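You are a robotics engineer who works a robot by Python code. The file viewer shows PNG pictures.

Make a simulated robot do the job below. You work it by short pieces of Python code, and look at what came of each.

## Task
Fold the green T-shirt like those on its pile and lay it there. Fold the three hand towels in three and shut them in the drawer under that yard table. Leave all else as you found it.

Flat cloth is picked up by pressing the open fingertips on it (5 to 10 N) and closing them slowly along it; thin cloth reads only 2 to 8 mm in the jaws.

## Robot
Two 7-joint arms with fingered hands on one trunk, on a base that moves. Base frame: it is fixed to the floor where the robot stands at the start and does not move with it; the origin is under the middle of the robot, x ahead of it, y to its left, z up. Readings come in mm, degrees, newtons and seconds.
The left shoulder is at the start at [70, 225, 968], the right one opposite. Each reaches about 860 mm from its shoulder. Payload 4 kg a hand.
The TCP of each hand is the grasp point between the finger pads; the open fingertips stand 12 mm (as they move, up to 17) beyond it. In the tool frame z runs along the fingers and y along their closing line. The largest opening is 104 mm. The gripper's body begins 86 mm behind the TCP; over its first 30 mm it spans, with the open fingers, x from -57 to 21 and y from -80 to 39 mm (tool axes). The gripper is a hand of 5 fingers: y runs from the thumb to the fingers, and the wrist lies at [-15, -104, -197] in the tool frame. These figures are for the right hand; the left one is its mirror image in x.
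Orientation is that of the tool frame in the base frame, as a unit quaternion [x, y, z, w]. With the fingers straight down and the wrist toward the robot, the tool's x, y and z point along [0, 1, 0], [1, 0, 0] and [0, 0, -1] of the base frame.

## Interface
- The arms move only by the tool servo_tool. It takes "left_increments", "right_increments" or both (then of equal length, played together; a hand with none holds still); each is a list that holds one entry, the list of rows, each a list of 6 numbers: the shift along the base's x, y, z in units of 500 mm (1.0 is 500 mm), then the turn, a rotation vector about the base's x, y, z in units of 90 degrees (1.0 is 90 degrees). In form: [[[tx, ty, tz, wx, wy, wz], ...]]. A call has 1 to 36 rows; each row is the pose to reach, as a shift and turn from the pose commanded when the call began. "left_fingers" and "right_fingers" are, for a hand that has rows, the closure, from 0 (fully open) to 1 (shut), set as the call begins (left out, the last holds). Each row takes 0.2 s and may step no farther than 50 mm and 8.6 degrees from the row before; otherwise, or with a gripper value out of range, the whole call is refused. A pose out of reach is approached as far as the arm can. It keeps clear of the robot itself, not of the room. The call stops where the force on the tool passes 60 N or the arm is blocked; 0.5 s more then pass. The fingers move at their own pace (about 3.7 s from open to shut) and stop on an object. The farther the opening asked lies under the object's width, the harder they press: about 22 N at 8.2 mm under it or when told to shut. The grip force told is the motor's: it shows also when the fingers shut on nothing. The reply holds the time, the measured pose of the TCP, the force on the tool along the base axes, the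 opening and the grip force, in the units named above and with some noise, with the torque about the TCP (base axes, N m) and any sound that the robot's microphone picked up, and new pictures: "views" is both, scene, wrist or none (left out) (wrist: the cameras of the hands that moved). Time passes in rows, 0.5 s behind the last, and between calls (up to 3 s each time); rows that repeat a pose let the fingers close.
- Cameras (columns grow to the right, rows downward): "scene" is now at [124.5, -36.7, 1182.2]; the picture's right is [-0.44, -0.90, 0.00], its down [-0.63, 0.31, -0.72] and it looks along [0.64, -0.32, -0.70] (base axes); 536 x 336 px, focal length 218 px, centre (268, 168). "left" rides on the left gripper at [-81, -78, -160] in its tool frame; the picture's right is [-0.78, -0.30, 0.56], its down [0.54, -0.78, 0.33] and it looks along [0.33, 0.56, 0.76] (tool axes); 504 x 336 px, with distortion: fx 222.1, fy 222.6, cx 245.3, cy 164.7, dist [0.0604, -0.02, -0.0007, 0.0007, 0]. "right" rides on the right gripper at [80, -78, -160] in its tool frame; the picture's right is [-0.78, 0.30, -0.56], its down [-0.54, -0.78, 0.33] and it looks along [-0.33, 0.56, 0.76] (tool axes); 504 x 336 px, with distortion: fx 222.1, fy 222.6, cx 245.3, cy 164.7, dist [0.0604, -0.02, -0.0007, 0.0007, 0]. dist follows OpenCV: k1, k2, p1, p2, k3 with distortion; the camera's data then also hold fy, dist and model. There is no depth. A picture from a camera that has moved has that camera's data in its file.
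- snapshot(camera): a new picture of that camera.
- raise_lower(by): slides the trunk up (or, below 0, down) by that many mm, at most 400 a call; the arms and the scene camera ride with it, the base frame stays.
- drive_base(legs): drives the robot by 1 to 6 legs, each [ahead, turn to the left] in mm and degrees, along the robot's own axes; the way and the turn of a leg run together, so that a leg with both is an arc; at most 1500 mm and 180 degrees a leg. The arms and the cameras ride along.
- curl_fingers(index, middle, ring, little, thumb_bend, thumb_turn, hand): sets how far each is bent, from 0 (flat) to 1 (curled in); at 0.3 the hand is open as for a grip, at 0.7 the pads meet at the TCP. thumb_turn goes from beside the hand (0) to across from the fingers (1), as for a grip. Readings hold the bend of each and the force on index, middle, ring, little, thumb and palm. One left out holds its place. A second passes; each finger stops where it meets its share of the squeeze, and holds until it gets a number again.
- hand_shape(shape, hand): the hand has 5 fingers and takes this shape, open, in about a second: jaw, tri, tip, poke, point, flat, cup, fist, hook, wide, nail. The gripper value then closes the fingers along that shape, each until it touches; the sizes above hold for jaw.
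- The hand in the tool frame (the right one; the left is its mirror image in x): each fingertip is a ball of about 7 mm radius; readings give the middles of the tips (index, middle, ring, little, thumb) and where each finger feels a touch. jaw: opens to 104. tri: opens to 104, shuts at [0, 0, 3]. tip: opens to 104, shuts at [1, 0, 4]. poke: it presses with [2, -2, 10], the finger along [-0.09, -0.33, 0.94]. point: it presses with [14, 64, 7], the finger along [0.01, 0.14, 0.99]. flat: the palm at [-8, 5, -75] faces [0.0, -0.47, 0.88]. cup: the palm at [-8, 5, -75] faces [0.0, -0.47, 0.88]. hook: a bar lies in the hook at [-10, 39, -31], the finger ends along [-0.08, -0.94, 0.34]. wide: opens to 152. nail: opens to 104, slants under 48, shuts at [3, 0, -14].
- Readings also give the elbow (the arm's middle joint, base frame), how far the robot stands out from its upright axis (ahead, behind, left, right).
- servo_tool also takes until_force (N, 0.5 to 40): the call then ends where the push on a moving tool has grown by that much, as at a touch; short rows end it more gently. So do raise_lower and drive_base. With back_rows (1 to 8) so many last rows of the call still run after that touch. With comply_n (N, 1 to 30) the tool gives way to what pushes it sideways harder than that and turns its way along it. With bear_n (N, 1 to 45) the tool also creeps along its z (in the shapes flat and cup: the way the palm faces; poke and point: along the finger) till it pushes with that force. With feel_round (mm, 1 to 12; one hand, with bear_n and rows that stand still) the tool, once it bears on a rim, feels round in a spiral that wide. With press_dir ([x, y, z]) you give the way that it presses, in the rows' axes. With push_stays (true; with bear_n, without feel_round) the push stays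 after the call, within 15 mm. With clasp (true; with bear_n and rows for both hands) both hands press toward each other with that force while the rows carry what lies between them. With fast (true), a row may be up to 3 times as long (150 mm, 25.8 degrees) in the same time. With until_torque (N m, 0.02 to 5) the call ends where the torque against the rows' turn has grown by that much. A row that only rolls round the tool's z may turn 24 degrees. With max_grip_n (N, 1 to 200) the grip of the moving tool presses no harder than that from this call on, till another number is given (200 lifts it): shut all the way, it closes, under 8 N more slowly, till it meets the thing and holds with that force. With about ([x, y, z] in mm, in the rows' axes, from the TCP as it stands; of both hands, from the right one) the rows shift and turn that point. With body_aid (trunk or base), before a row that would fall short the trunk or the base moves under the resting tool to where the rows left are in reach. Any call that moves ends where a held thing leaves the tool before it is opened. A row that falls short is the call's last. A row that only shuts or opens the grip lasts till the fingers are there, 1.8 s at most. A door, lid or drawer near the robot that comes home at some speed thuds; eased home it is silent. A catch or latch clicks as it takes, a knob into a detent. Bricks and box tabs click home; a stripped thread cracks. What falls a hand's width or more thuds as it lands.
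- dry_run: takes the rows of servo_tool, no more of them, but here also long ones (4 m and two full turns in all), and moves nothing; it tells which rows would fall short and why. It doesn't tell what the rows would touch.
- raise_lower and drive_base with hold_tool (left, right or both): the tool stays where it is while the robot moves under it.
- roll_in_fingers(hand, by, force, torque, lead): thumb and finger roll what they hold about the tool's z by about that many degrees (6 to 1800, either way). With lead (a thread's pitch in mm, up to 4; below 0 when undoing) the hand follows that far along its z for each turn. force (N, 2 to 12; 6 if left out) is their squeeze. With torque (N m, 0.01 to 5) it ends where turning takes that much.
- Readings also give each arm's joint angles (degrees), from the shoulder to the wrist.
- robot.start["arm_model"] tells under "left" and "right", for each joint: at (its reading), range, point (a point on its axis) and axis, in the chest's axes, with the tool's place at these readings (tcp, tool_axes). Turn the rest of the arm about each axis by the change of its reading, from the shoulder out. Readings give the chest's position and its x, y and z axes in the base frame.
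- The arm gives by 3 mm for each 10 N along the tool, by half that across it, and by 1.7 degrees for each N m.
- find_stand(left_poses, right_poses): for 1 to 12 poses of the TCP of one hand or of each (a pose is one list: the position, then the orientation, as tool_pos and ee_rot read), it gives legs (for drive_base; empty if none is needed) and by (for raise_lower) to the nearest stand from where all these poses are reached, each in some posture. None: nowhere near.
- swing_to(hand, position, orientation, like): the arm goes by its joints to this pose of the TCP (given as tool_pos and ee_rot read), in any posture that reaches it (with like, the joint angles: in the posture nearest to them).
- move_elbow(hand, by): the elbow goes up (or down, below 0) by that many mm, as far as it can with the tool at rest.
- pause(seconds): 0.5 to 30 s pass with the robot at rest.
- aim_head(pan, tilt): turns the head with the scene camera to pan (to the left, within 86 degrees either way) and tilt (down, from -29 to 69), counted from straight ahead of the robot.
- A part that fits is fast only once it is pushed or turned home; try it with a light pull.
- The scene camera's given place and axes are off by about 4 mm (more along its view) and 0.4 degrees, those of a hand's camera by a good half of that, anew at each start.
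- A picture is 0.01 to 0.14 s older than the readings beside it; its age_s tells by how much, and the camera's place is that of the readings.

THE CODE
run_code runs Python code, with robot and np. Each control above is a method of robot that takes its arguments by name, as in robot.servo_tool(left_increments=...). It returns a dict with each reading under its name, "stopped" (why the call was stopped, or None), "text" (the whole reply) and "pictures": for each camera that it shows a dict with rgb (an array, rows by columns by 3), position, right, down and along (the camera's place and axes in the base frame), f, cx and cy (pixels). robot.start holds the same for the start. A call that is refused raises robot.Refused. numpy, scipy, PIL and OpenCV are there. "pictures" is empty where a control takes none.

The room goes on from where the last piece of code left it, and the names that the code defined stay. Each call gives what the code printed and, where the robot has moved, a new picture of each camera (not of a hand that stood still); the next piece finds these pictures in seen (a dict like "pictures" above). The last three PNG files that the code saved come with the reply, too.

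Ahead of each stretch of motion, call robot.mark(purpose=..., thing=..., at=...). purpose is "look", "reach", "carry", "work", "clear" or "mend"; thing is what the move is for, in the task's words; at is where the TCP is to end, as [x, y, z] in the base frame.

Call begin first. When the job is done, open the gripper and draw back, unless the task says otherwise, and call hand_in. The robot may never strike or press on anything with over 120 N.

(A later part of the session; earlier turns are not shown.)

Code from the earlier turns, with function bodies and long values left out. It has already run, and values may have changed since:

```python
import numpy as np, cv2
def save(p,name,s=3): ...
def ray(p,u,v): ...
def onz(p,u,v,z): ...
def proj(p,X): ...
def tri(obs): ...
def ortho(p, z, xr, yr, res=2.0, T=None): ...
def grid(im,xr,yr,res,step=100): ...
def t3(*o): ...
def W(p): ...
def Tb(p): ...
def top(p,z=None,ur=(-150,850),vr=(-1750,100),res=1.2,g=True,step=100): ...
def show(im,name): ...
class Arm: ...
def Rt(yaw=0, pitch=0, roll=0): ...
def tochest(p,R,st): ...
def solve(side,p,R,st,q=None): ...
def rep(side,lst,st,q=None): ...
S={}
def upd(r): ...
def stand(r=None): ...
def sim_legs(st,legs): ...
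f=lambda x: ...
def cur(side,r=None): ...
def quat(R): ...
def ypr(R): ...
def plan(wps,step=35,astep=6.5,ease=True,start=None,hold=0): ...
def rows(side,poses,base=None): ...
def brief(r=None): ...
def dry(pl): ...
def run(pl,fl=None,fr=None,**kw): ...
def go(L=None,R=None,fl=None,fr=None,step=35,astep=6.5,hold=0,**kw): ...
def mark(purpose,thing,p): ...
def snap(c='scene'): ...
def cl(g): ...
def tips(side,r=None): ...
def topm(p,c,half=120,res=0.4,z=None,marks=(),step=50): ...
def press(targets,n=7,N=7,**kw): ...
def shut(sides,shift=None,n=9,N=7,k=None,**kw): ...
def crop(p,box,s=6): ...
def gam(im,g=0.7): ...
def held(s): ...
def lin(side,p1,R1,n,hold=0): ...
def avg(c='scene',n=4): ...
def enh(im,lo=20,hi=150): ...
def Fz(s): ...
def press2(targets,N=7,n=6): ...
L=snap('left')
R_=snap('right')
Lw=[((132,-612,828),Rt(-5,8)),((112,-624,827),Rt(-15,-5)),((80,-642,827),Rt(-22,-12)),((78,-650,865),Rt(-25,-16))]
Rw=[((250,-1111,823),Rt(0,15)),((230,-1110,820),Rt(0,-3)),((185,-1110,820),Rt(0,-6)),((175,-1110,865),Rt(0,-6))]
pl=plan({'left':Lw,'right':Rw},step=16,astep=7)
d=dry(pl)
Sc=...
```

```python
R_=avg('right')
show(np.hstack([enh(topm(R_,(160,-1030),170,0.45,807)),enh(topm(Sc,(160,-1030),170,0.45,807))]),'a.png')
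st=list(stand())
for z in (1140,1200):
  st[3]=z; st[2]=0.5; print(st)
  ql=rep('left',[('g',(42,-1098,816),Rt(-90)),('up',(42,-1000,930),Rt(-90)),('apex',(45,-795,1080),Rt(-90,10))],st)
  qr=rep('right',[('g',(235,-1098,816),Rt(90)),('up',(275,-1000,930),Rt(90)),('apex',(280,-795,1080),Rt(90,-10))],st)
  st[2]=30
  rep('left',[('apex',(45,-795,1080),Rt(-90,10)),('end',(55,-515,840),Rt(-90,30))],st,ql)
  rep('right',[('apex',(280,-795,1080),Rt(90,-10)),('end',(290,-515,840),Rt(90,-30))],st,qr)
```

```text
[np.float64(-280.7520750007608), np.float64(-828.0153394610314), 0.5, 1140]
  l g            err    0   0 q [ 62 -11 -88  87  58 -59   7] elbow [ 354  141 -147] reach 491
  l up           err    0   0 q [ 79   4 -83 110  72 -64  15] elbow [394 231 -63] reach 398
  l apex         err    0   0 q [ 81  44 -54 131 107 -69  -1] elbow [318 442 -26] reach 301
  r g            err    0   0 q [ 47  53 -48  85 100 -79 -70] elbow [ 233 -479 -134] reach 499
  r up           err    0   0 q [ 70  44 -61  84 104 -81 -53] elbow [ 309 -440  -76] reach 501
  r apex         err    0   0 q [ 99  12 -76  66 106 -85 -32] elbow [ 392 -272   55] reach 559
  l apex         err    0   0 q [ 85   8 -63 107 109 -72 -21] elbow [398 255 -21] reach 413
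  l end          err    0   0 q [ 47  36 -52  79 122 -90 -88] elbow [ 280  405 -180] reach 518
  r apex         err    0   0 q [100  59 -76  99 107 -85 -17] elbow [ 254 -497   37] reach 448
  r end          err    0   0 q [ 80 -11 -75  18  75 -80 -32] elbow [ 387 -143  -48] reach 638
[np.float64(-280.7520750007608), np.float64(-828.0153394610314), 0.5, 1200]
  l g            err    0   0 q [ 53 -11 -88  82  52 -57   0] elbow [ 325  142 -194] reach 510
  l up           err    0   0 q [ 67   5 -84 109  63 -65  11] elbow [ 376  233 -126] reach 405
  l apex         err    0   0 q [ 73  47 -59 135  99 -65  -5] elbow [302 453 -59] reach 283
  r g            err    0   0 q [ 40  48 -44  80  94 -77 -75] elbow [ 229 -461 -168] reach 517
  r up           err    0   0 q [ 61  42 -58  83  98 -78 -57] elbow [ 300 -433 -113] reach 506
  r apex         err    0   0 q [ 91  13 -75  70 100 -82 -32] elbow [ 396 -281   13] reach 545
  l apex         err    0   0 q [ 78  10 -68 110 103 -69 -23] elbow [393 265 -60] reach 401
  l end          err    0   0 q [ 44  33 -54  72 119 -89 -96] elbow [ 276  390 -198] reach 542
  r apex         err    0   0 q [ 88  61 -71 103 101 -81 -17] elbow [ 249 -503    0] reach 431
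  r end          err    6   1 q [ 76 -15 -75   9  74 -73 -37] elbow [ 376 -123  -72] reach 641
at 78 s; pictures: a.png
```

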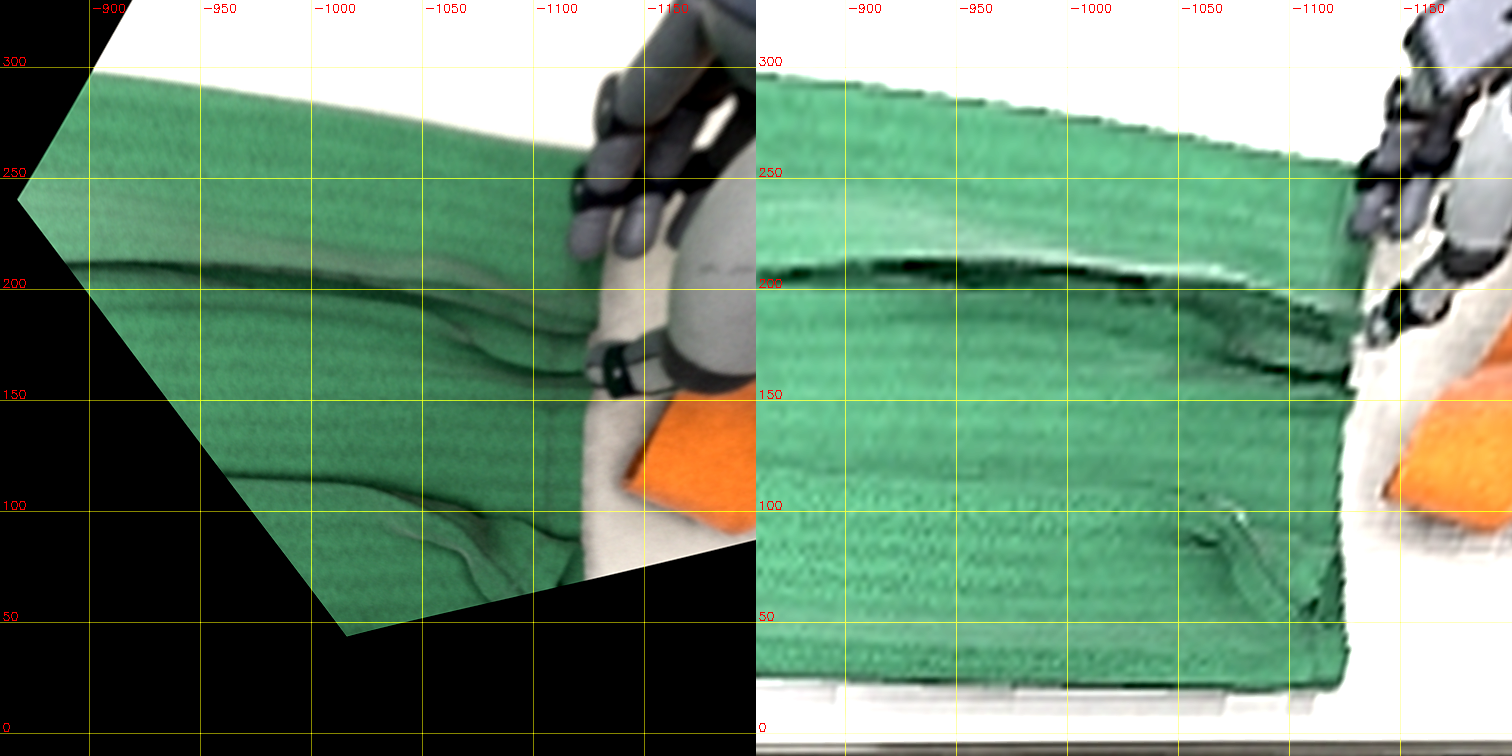

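```python
mark("reach","green T-shirt",(42,-1094,816))
pl=plan({'left':[((70,-800,885),Rt(-55,-5)),((45,-1030,870),Rt(-85)),((42,-1092,832),Rt(-90))],'right':[((215,-1130,885),Rt(40,-2)),((238,-1112,865),Rt(82)),((238,-1103,832),Rt(90))]},astep=7.5)
d=dry(pl)
if 'every row' in d['text']:
    r=run(pl,fl=cl(38),fr=cl(38)); brief()
    L=avg('left',2);R_=avg('right',2)
    show(enh(np.hstack([topm(p,cur(s)[0],z=807,marks=tips(s)) for s,p in (('left',L),('right',R_))]),10,200),'a.png')
```

```text
16 rows: every row is in reach
left fingertips at the last pose, as now bent (base frame): [[412.0, -1044.0, 828.0], [429.0, -1048.0, 828.0], [446.0, -1051.0, 832.0], [460.0, -1056.0, 844.0], [428.0, -1001.0, 829.0]]
right fingertips at the last pose, as now bent (base frame): [[611.0, -1054.0, 828.0], [628.0, -1057.0, 828.0], [643.0, -1060.0, 832.0], [660.0, -1061.0, 844.0], [607.0, -1099.0, 829.0]]
l [   42. -1092.   832.] [-89.8  -0.4   0.3] F [-0.1  1.9  1.6] gap 36.3 grip 0.1 ff [0.0, 0.0, 0.1, 0.0, 0.0, 0.0] q [ 63 -11 -86  88  58 -62   8]
r [  238. -1103.   831.] [90.2 -0.   0. ] F [ 2.7 -0.   0.8] gap 36.6 grip 0.2 ff [0.0, 0.0, 0.0, 0.0, 0.0, 0.0] q [ 40  46 -30  84  90 -91 -69]
t 81.3 stand [-2.8080e+02 -8.2800e+02  5.0000e-01  1.1411e+03] []
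at 81 s; pictures: scene, right, left, a.png
```

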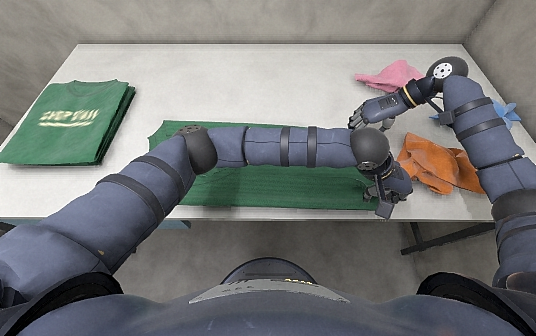

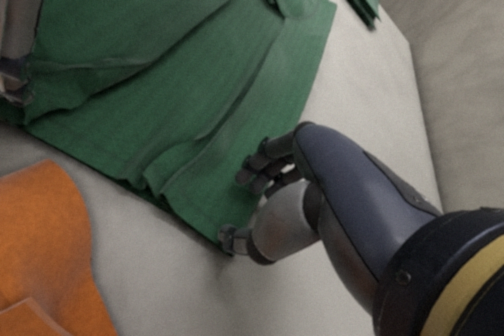

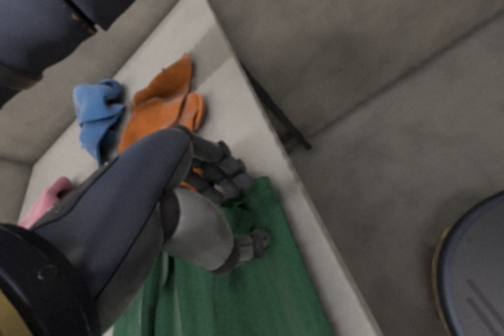

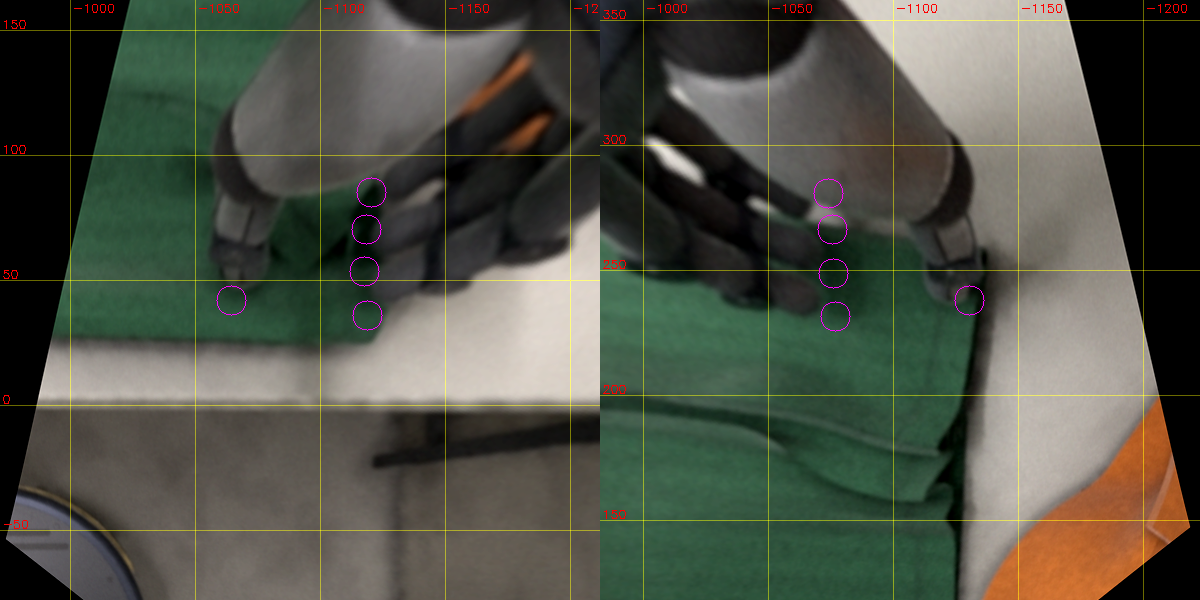

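```python
r=press2({'left':((44,-1087,816),Rt(-90)),'right':((240,-1098,816),Rt(90))},N=8); brief()
r=shut(['left','right'],{'left':(0,8,0),'right':(0,8,0)},n=9,k=6,N=8); brief(); print(held('left'),held('right'))
L=snap('left');R_=snap('right')
show(gam(np.hstack([crop(L,(190,150,320,290)),crop(R_,(160,130,290,270))])),'a.png')
```

```text
l [   43. -1087.   816.] [-90.3   0.5  -0.1] F [0.9 0.5 7.5] gap 36.6 grip 0.0 ff [0.0, 0.0, 0.1, 0.0, 0.1, 0.0] q [ 61 -10 -87  88  58 -59   6]
r [  240. -1097.   816.] [90.1  0.  -0.3] F [ 1.3 -0.4  8.6] gap 36.3 grip 0.0 ff [0.0, 0.0, 0.0, 0.0, 0.1, 0.0] q [ 39  45 -30  83  89 -89 -71]
t 83.0 stand [-2.8080e+02 -8.2800e+02  5.0000e-01  1.1412e+03] []
l [   43. -1079.   816.] [-90.4   0.2  -0.1] F [0.1 0.9 9.1] gap 0.0 grip 21.9 ff [0.1, 0.1, 0.0, 0.1, 0.0, 0.0] q [ 61  -8 -87  90  58 -60   6]
r [  240. -1089.   816.] [90.1  0.  -0.3] F [ 1.7 -0.6  7.6] gap 0.0 grip 22.5 ff [0.0, 0.0, 0.0, 0.0, 0.0, 0.0] q [ 39  44 -30  84  88 -89 -70]
t 85.6 stand [-2.8080e+02 -8.2800e+02  5.0000e-01  1.1411e+03] []
{'thumb': [0.2, -16.0, 3.8], 'index': [-6.3, 2.6, 4.0], 'middle': [11.1, 3.3, 4.3], 'gap': 0.0} {'thumb': [0.8, -13.7, 2.8], 'index': [5.3, 2.4, 3.6], 'middle': [-9.7, 4.3, 4.5], 'gap': 0.0}
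at 86 s; pictures: scene, right, left, a.png
```

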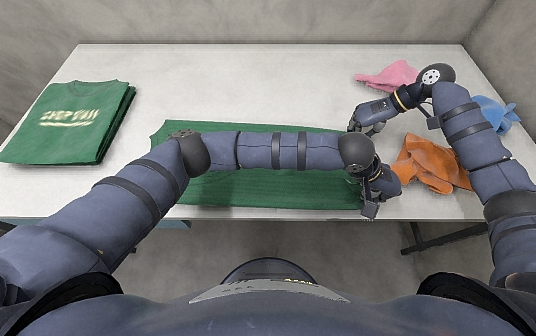

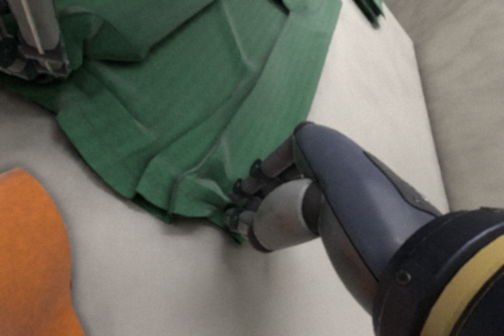

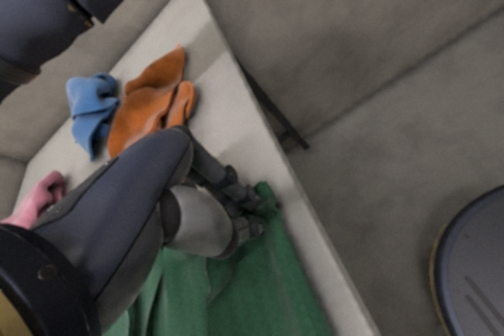

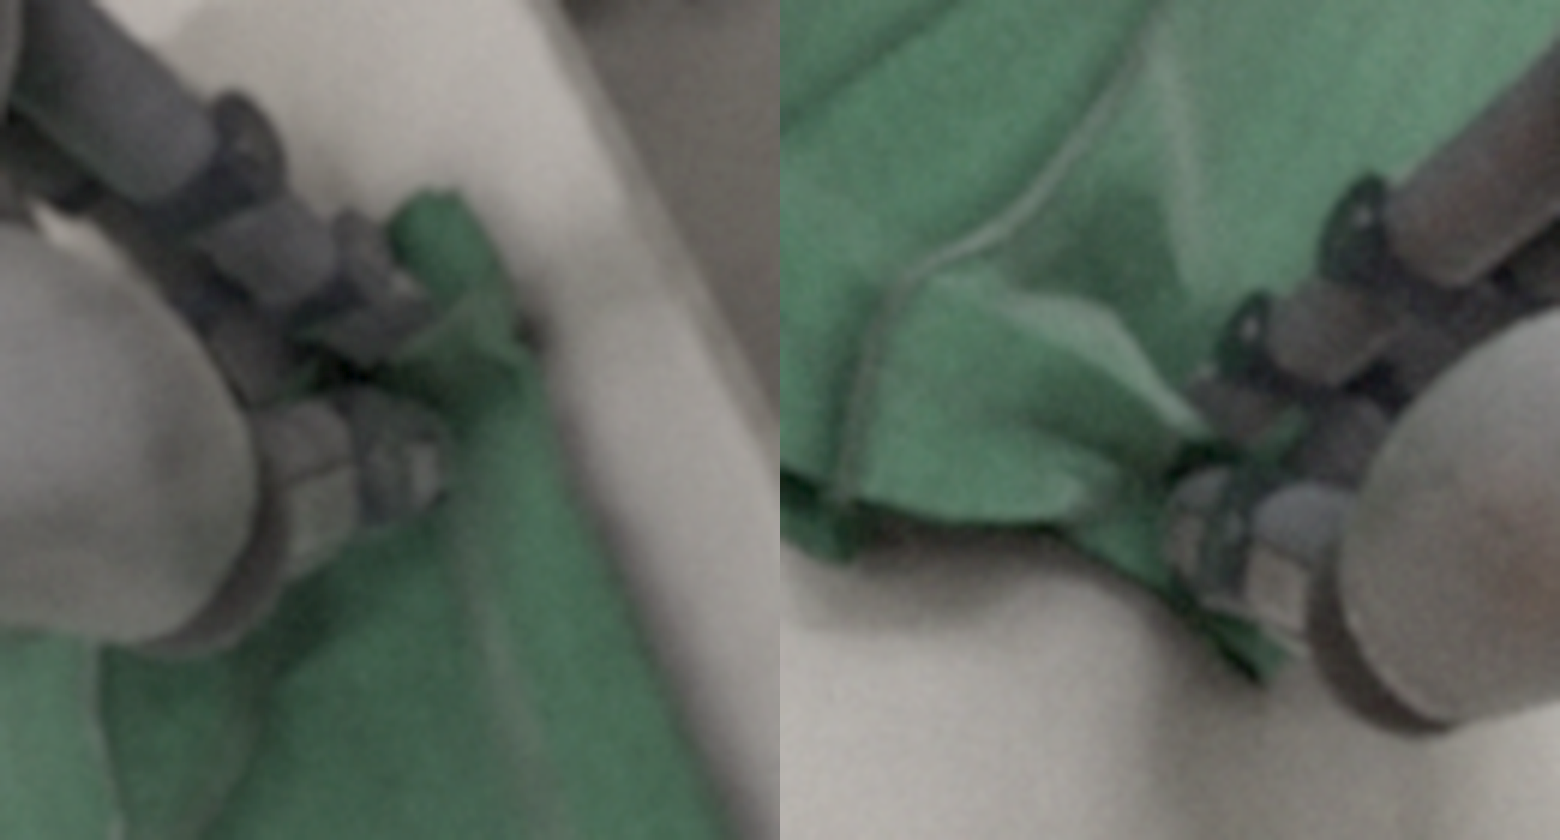

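```python
mark("work","green T-shirt",(57,-515,842))
r=go(L=[((43,-1072,840),Rt(-90)),((44,-1030,895),Rt(-90,5))],R=[((272,-1080,840),Rt(90)),((280,-1038,895),Rt(90,-5))],step=25); brief(); print(held('left'),held('right'))
save(snap('right'),'a.png'); save(snap(),'b.png')
```

```text
l [   45. -1030.   891.] [-89.7   4.8  -0.3] F [-0.4  1.3  0.7] gap 0.0 grip 22.1 ff [0.1, 0.1, 0.0, 0.0, 0.1, 0.0] q [ 72   2 -85 106  65 -58  14]
r [  280. -1038.   892.] [89.9 -5.   0.5] F [ 1.  -0.8 -0.9] gap 0.0 grip 21.9 ff [0.0, 0.1, 0.0, 0.1, 0.0, 0.0] q [ 54  36 -36  81  83 -97 -58]
t 88.1 stand [-2.8080e+02 -8.2800e+02  5.0000e-01  1.1397e+03] []
{'thumb': [0.3, -14.6, 4.4], 'index': [-7.1, 2.0, 4.3], 'middle': [8.3, 3.0, 4.5], 'gap': 0.0} {'thumb': [-0.6, -13.3, 2.8], 'index': [5.3, 2.4, 3.6], 'middle': [-12.0, 2.4, 3.8], 'gap': 0.0}
at 88 s; pictures: scene, right, left, a.png, b.png
```

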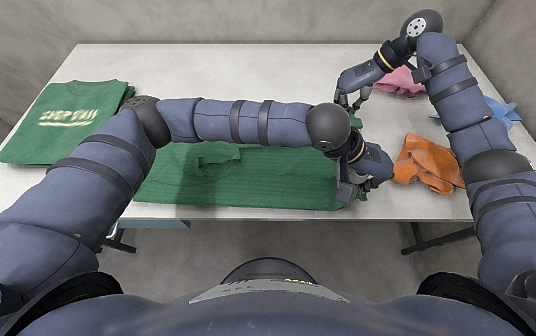

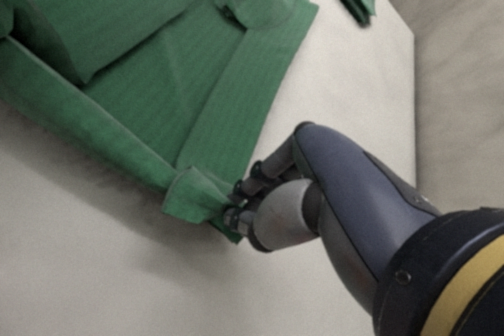

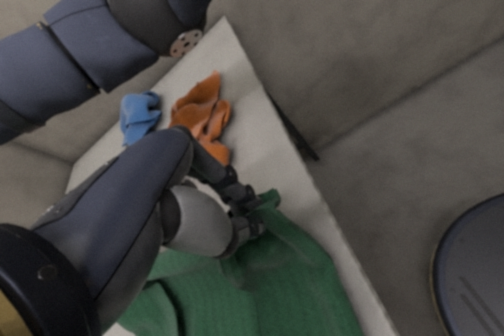

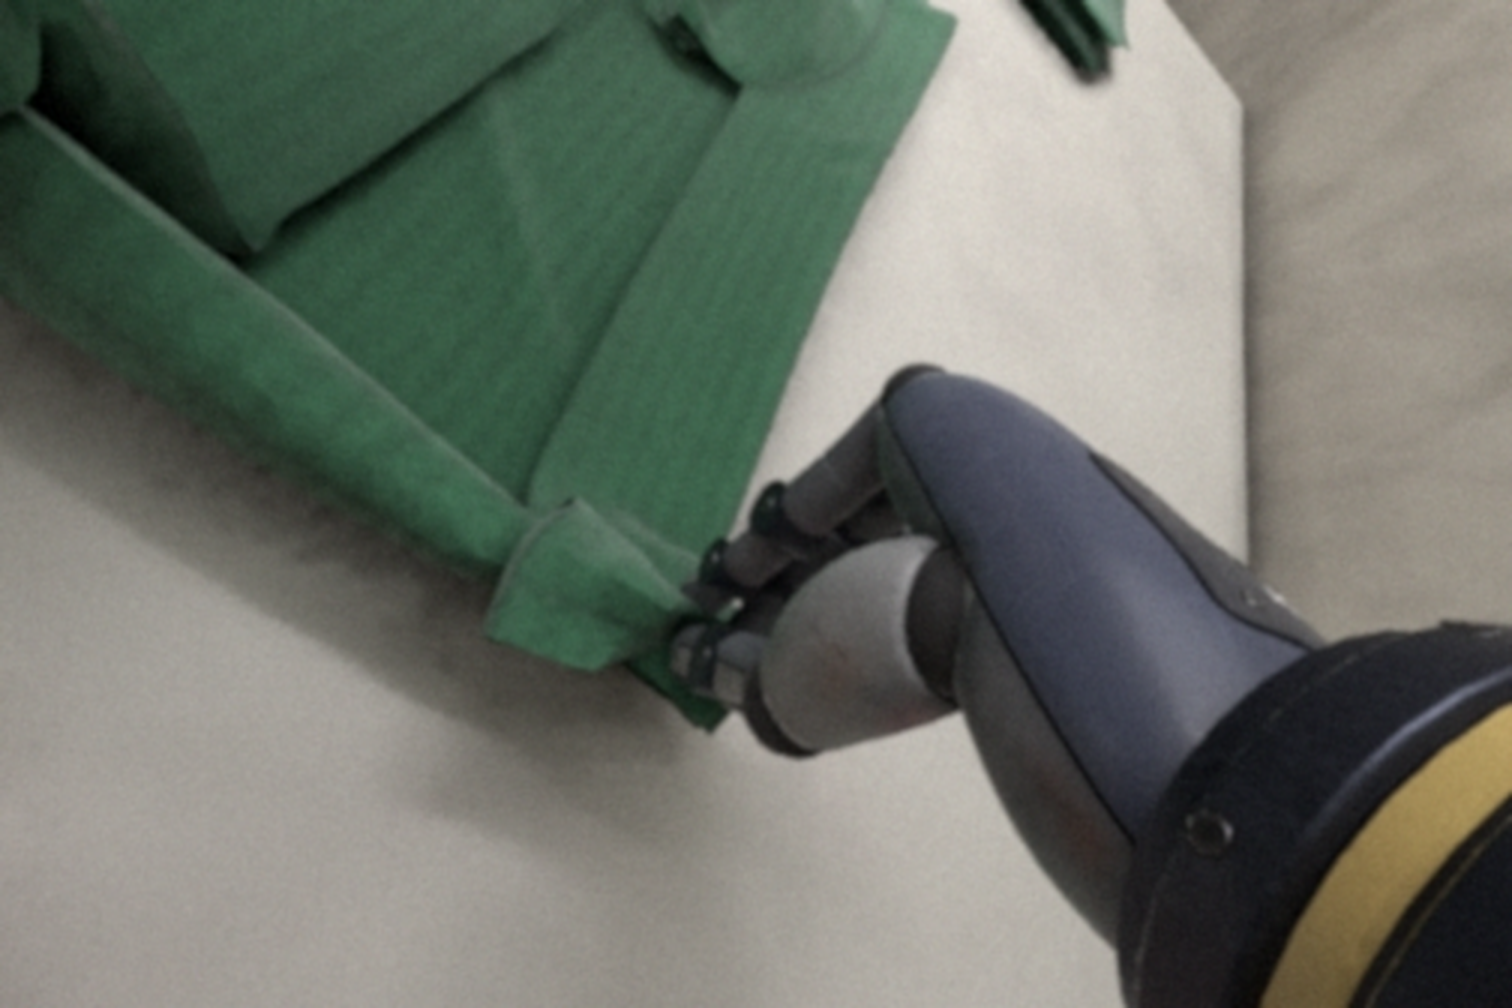

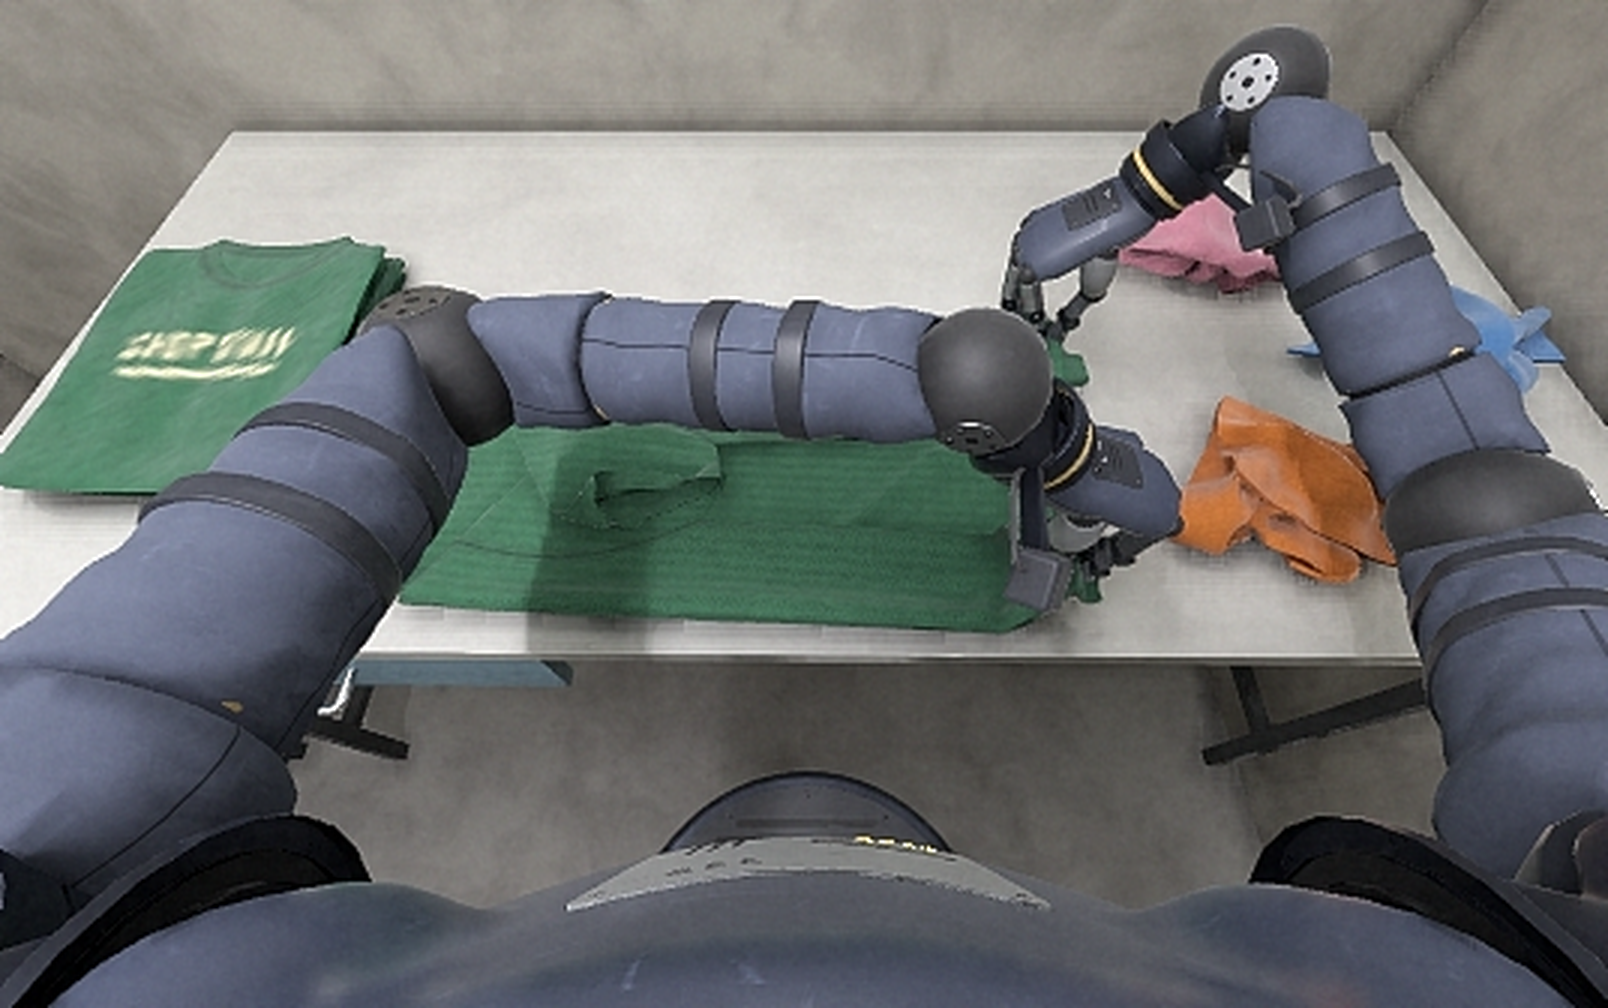

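```python
pl=plan({'left':[((47,-910,1000),Rt(-90,8)),((50,-790,1060),Rt(-90,10))],'right':[((283,-914,1000),Rt(90,-5)),((286,-790,1060),Rt(90,-5))]},step=30)
d=dry(pl)
if 'every row' in d['text']:
    r=run(pl); brief(); save(snap('right'),'a.png',2)
    r=upd(robot.drive_base(legs=[[0,34]],hold_tool='both')); brief(); print(held('left'),held('right'))
    save(snap(),'b.png')
```

```text
12 rows: every row is in reach
left fingertips at the last pose, as now bent (base frame): [[487.0, -732.0, 1057.0], [503.0, -736.0, 1056.0], [522.0, -736.0, 1060.0], [537.0, -740.0, 1073.0], [498.0, -717.0, 1054.0]]
right fingertips at the last pose, as now bent (base frame): [[720.0, -778.0, 1056.0], [739.0, -781.0, 1055.0], [753.0, -787.0, 1059.0], [768.0, -788.0, 1072.0], [722.0, -794.0, 1058.0]]
l [  49. -790. 1060.] [-90.2   9.7   0.1] F [-0.4  1.7  0.3] gap 0.0 grip 21.5 ff [0.0, 0.0, 0.0, 0.1, 0.0, 0.1] q [ 80  45 -57 132 105 -67  -3]
r [ 286. -791. 1059.] [89.8 -5.   0.1] F [ 1.8 -0.  -0.6] gap 0.0 grip 21.9 ff [0.1, 0.0, 0.0, 0.1, 0.0, 0.1] q [ 84   9 -54  68  88 -93 -32]
t 91.2 stand [-2.8080e+02 -8.2800e+02  5.0000e-01  1.1404e+03] []
l [  50. -793. 1060.] [-90.4  10.1  -0.2] F [-0.7  0.7  1.1] gap 0.0 grip 21.8 ff [0.0, 0.0, 0.0, 0.0, 0.0, 0.0] q [ 84   4 -66 103 110 -71 -25]
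r [ 286. -796. 1059.] [89.2 -5.2 -0.4] F [0.8 0.9 1.4] gap 0.0 grip 22.2 ff [0.0, 0.1, 0.0, 0.0, 0.0, 0.0] q [ 68  61 -37 104  96 -94 -15]
t 97.3 stand [-280.6 -822.    33.9 1136.1] []
{'thumb': [-0.7, -15.6, 4.0], 'index': [-7.1, 2.0, 4.3], 'middle': [9.3, 4.3, 4.2], 'gap': 0.0} {'thumb': [1.2, -13.3, 3.2], 'index': [5.3, 2.4, 3.6], 'middle': [-13.0, 2.0, 3.8], 'gap': 0.0}
at 98 s; pictures: scene, right, left, a.png, b.png
```

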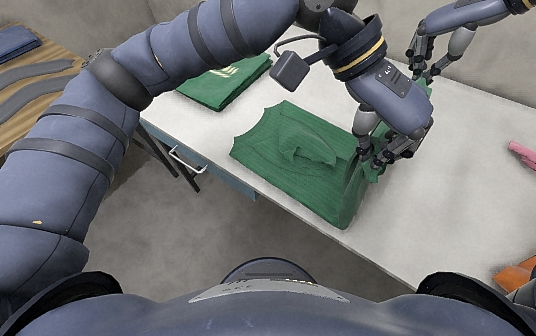

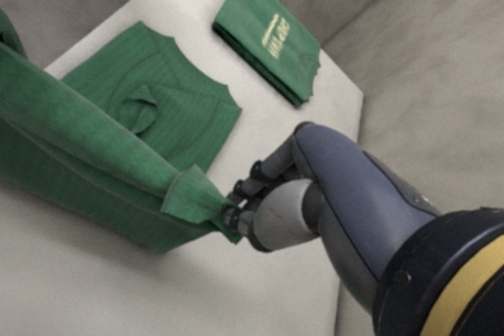

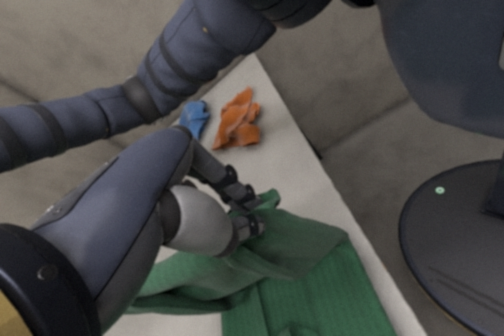

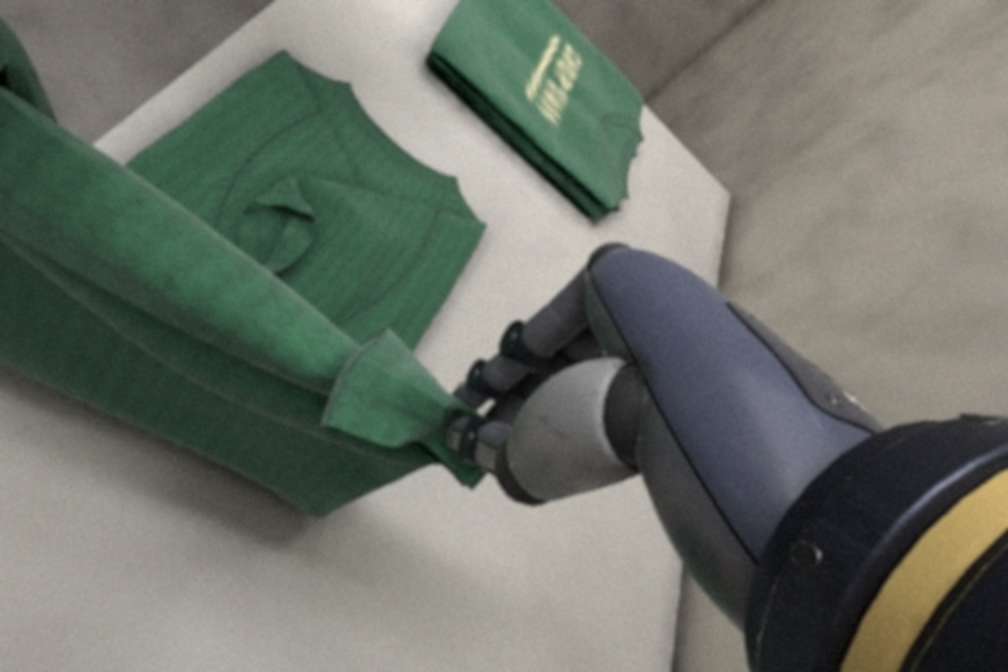

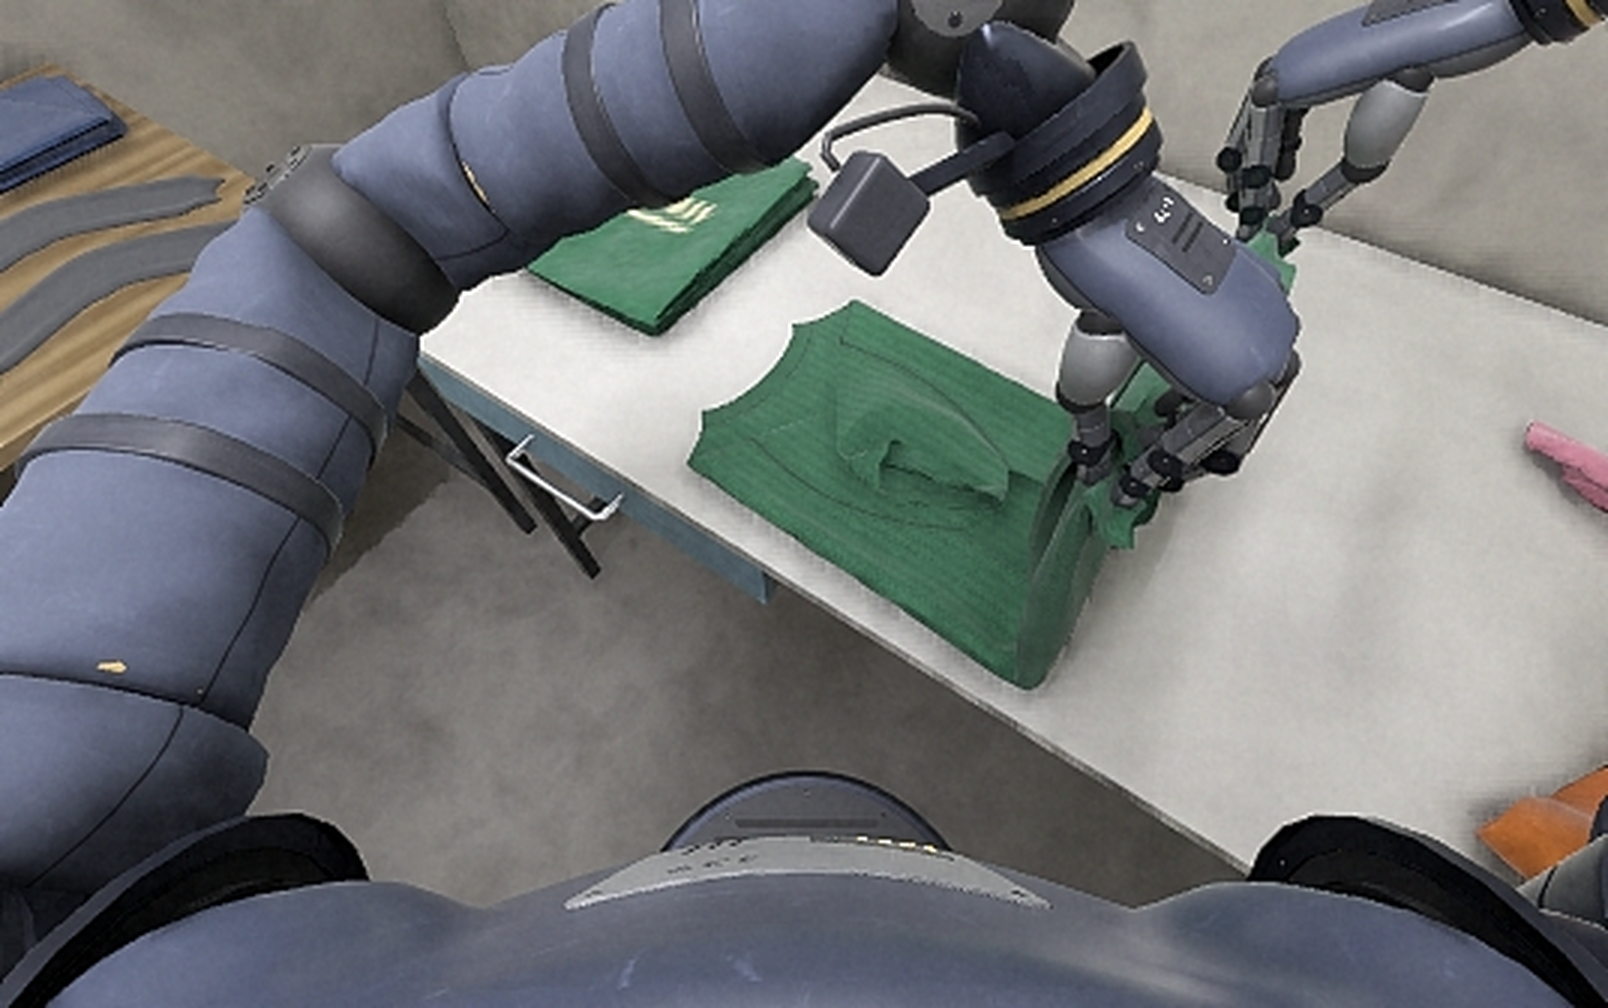

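```python
Sc=avg(); R_=avg('right',2)
show(np.hstack([enh(top(p,805,(-30,400),(-900,-380),0.7,step=50),10,200) for p in (Sc,R_)]),'a.png')
```

```text
at 98 s; pictures: a.png
```

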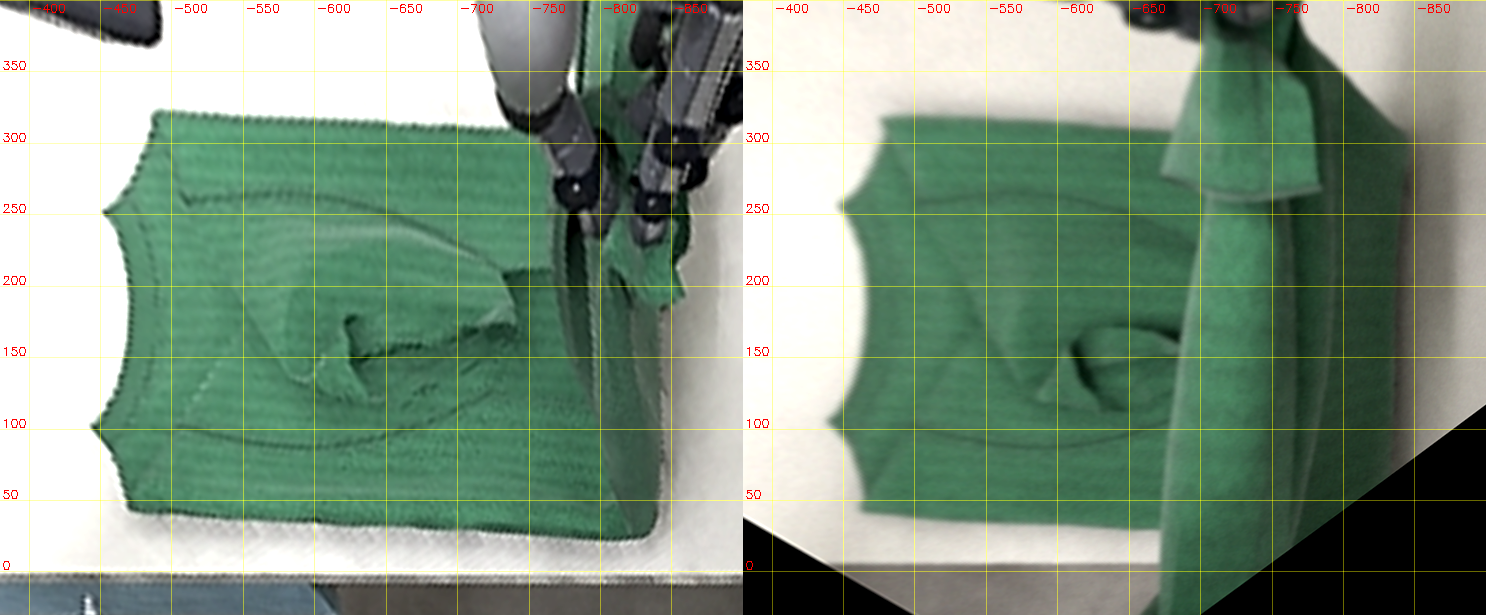

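```python
pl=plan({'left':[((53,-690,1025),Rt(-92,14)),((57,-590,940),Rt(-92,22)),((61,-510,845),Rt(-92,30))],'right':[((288,-698,1025),Rt(88,-10)),((292,-600,940),Rt(88,-16)),((295,-520,845),Rt(88,-22))]},step=28)
d=dry(pl)
if 'every row' in d['text']:
    r=run(pl); brief()
    Sc=avg(); R_=avg('right',2); L=avg('left',2)
    show(np.hstack([enh(top(p,815,(-30,400),(-880,-380),0.9,step=50),10,200) for p in (Sc,R_,L)]),'a.png')
```

```text
15 rows: every row is in reach
left fingertips at the last pose, as now bent (base frame): [[558.0, -461.0, 843.0], [573.0, -467.0, 843.0], [593.0, -466.0, 845.0], [608.0, -465.0, 857.0], [567.0, -448.0, 834.0]]
right fingertips at the last pose, as now bent (base frame): [[786.0, -517.0, 841.0], [805.0, -522.0, 841.0], [819.0, -526.0, 844.0], [835.0, -524.0, 856.0], [788.0, -531.0, 847.0]]
l [  61. -510.  845.] [-91.9  29.7   0.1] F [-0.6 -0.9  2.1] gap 0.0 grip 21.8 ff [0.1, 0.1, 0.0, 0.0, 0.0, 0.1] q [ 53  30 -57  73 123 -92 -90]
r [ 294. -520.  845.] [ 87.9 -22.   -0.2] F [1.1 1.  0.4] gap 0.0 grip 22.1 ff [0.1, 0.0, 0.0, 0.0, 0.0, 0.1] q [ 72  10 -63  52  65 -82 -18]
t 101.2 stand [-280.6 -822.    33.9 1135.9] []
at 101 s; pictures: scene, right, left, a.png
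```

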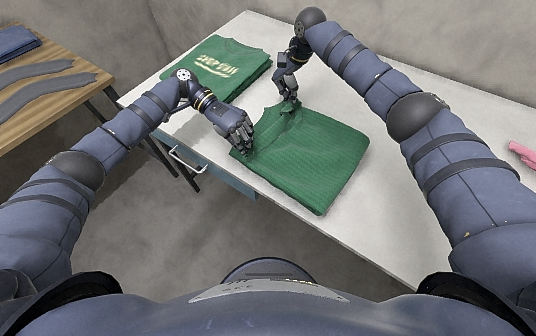

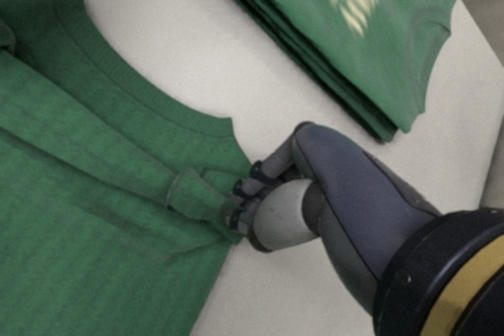

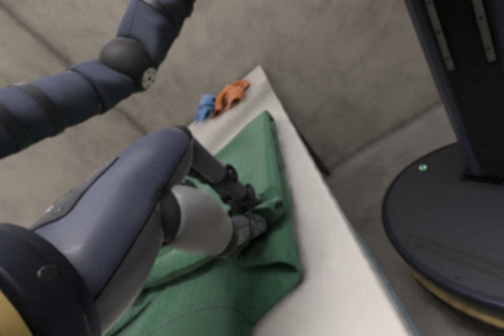

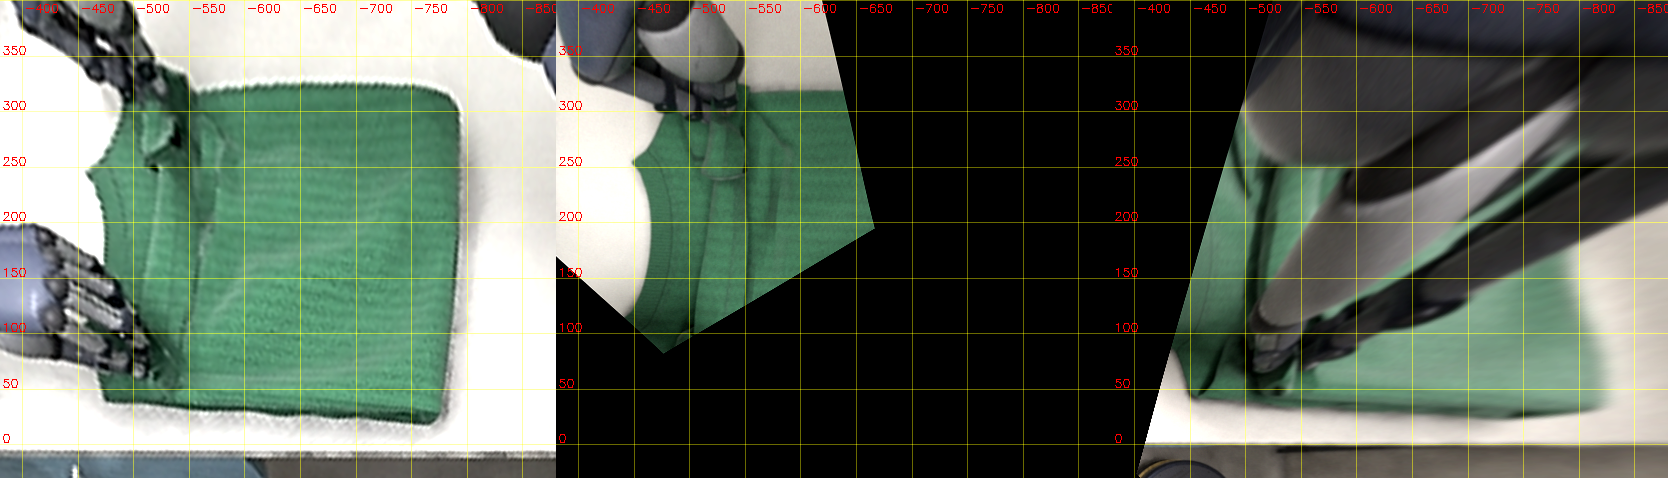

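```python
mark("clear","green T-shirt",(62,-455,900))
r=run({'left':lin('left',(61,-504,842),Rt(-92,8),5),'right':lin('right',(294,-514,842),Rt(88,-4),5)},fl=cl(34),fr=cl(34))
r=go(L=[((62,-480,838),Rt(-92,0)),((64,-440,840),Rt(-92,0)),((66,-430,905),Rt(-85,0))],R=[((295,-490,838),Rt(88,0)),((297,-450,840),Rt(88,0)),((296,-445,905),Rt(80,0))],step=22); brief()
Sc=avg(); R_=avg('right',2)
show(np.hstack([enh(top(p,815,(-30,400),(-880,-380),0.7,step=50),10,200) for p in (Sc,R_)]),'a.png')
```

```text
l [  65. -430.  905.] [-85.3   0.2  -0.2] F [1.1 0.5 2. ] gap 34.5 grip 0.1 ff [0.0, 0.0, 0.0, 0.0, 0.0, 0.1] q [ 69  36 -62  84 107 -92 -73]
r [ 297. -445.  905.] [80.   0.1  0. ] F [0.6 0.  0.4] gap 34.8 grip 0.0 ff [0.0, 0.1, 0.0, 0.0, 0.1, 0.0] q [ 71  11 -56  60  62 -67  -8]
t 105.4 stand [-280.6 -822.    33.9 1136.2] []
at 105 s; pictures: scene, right, left, a.png
```

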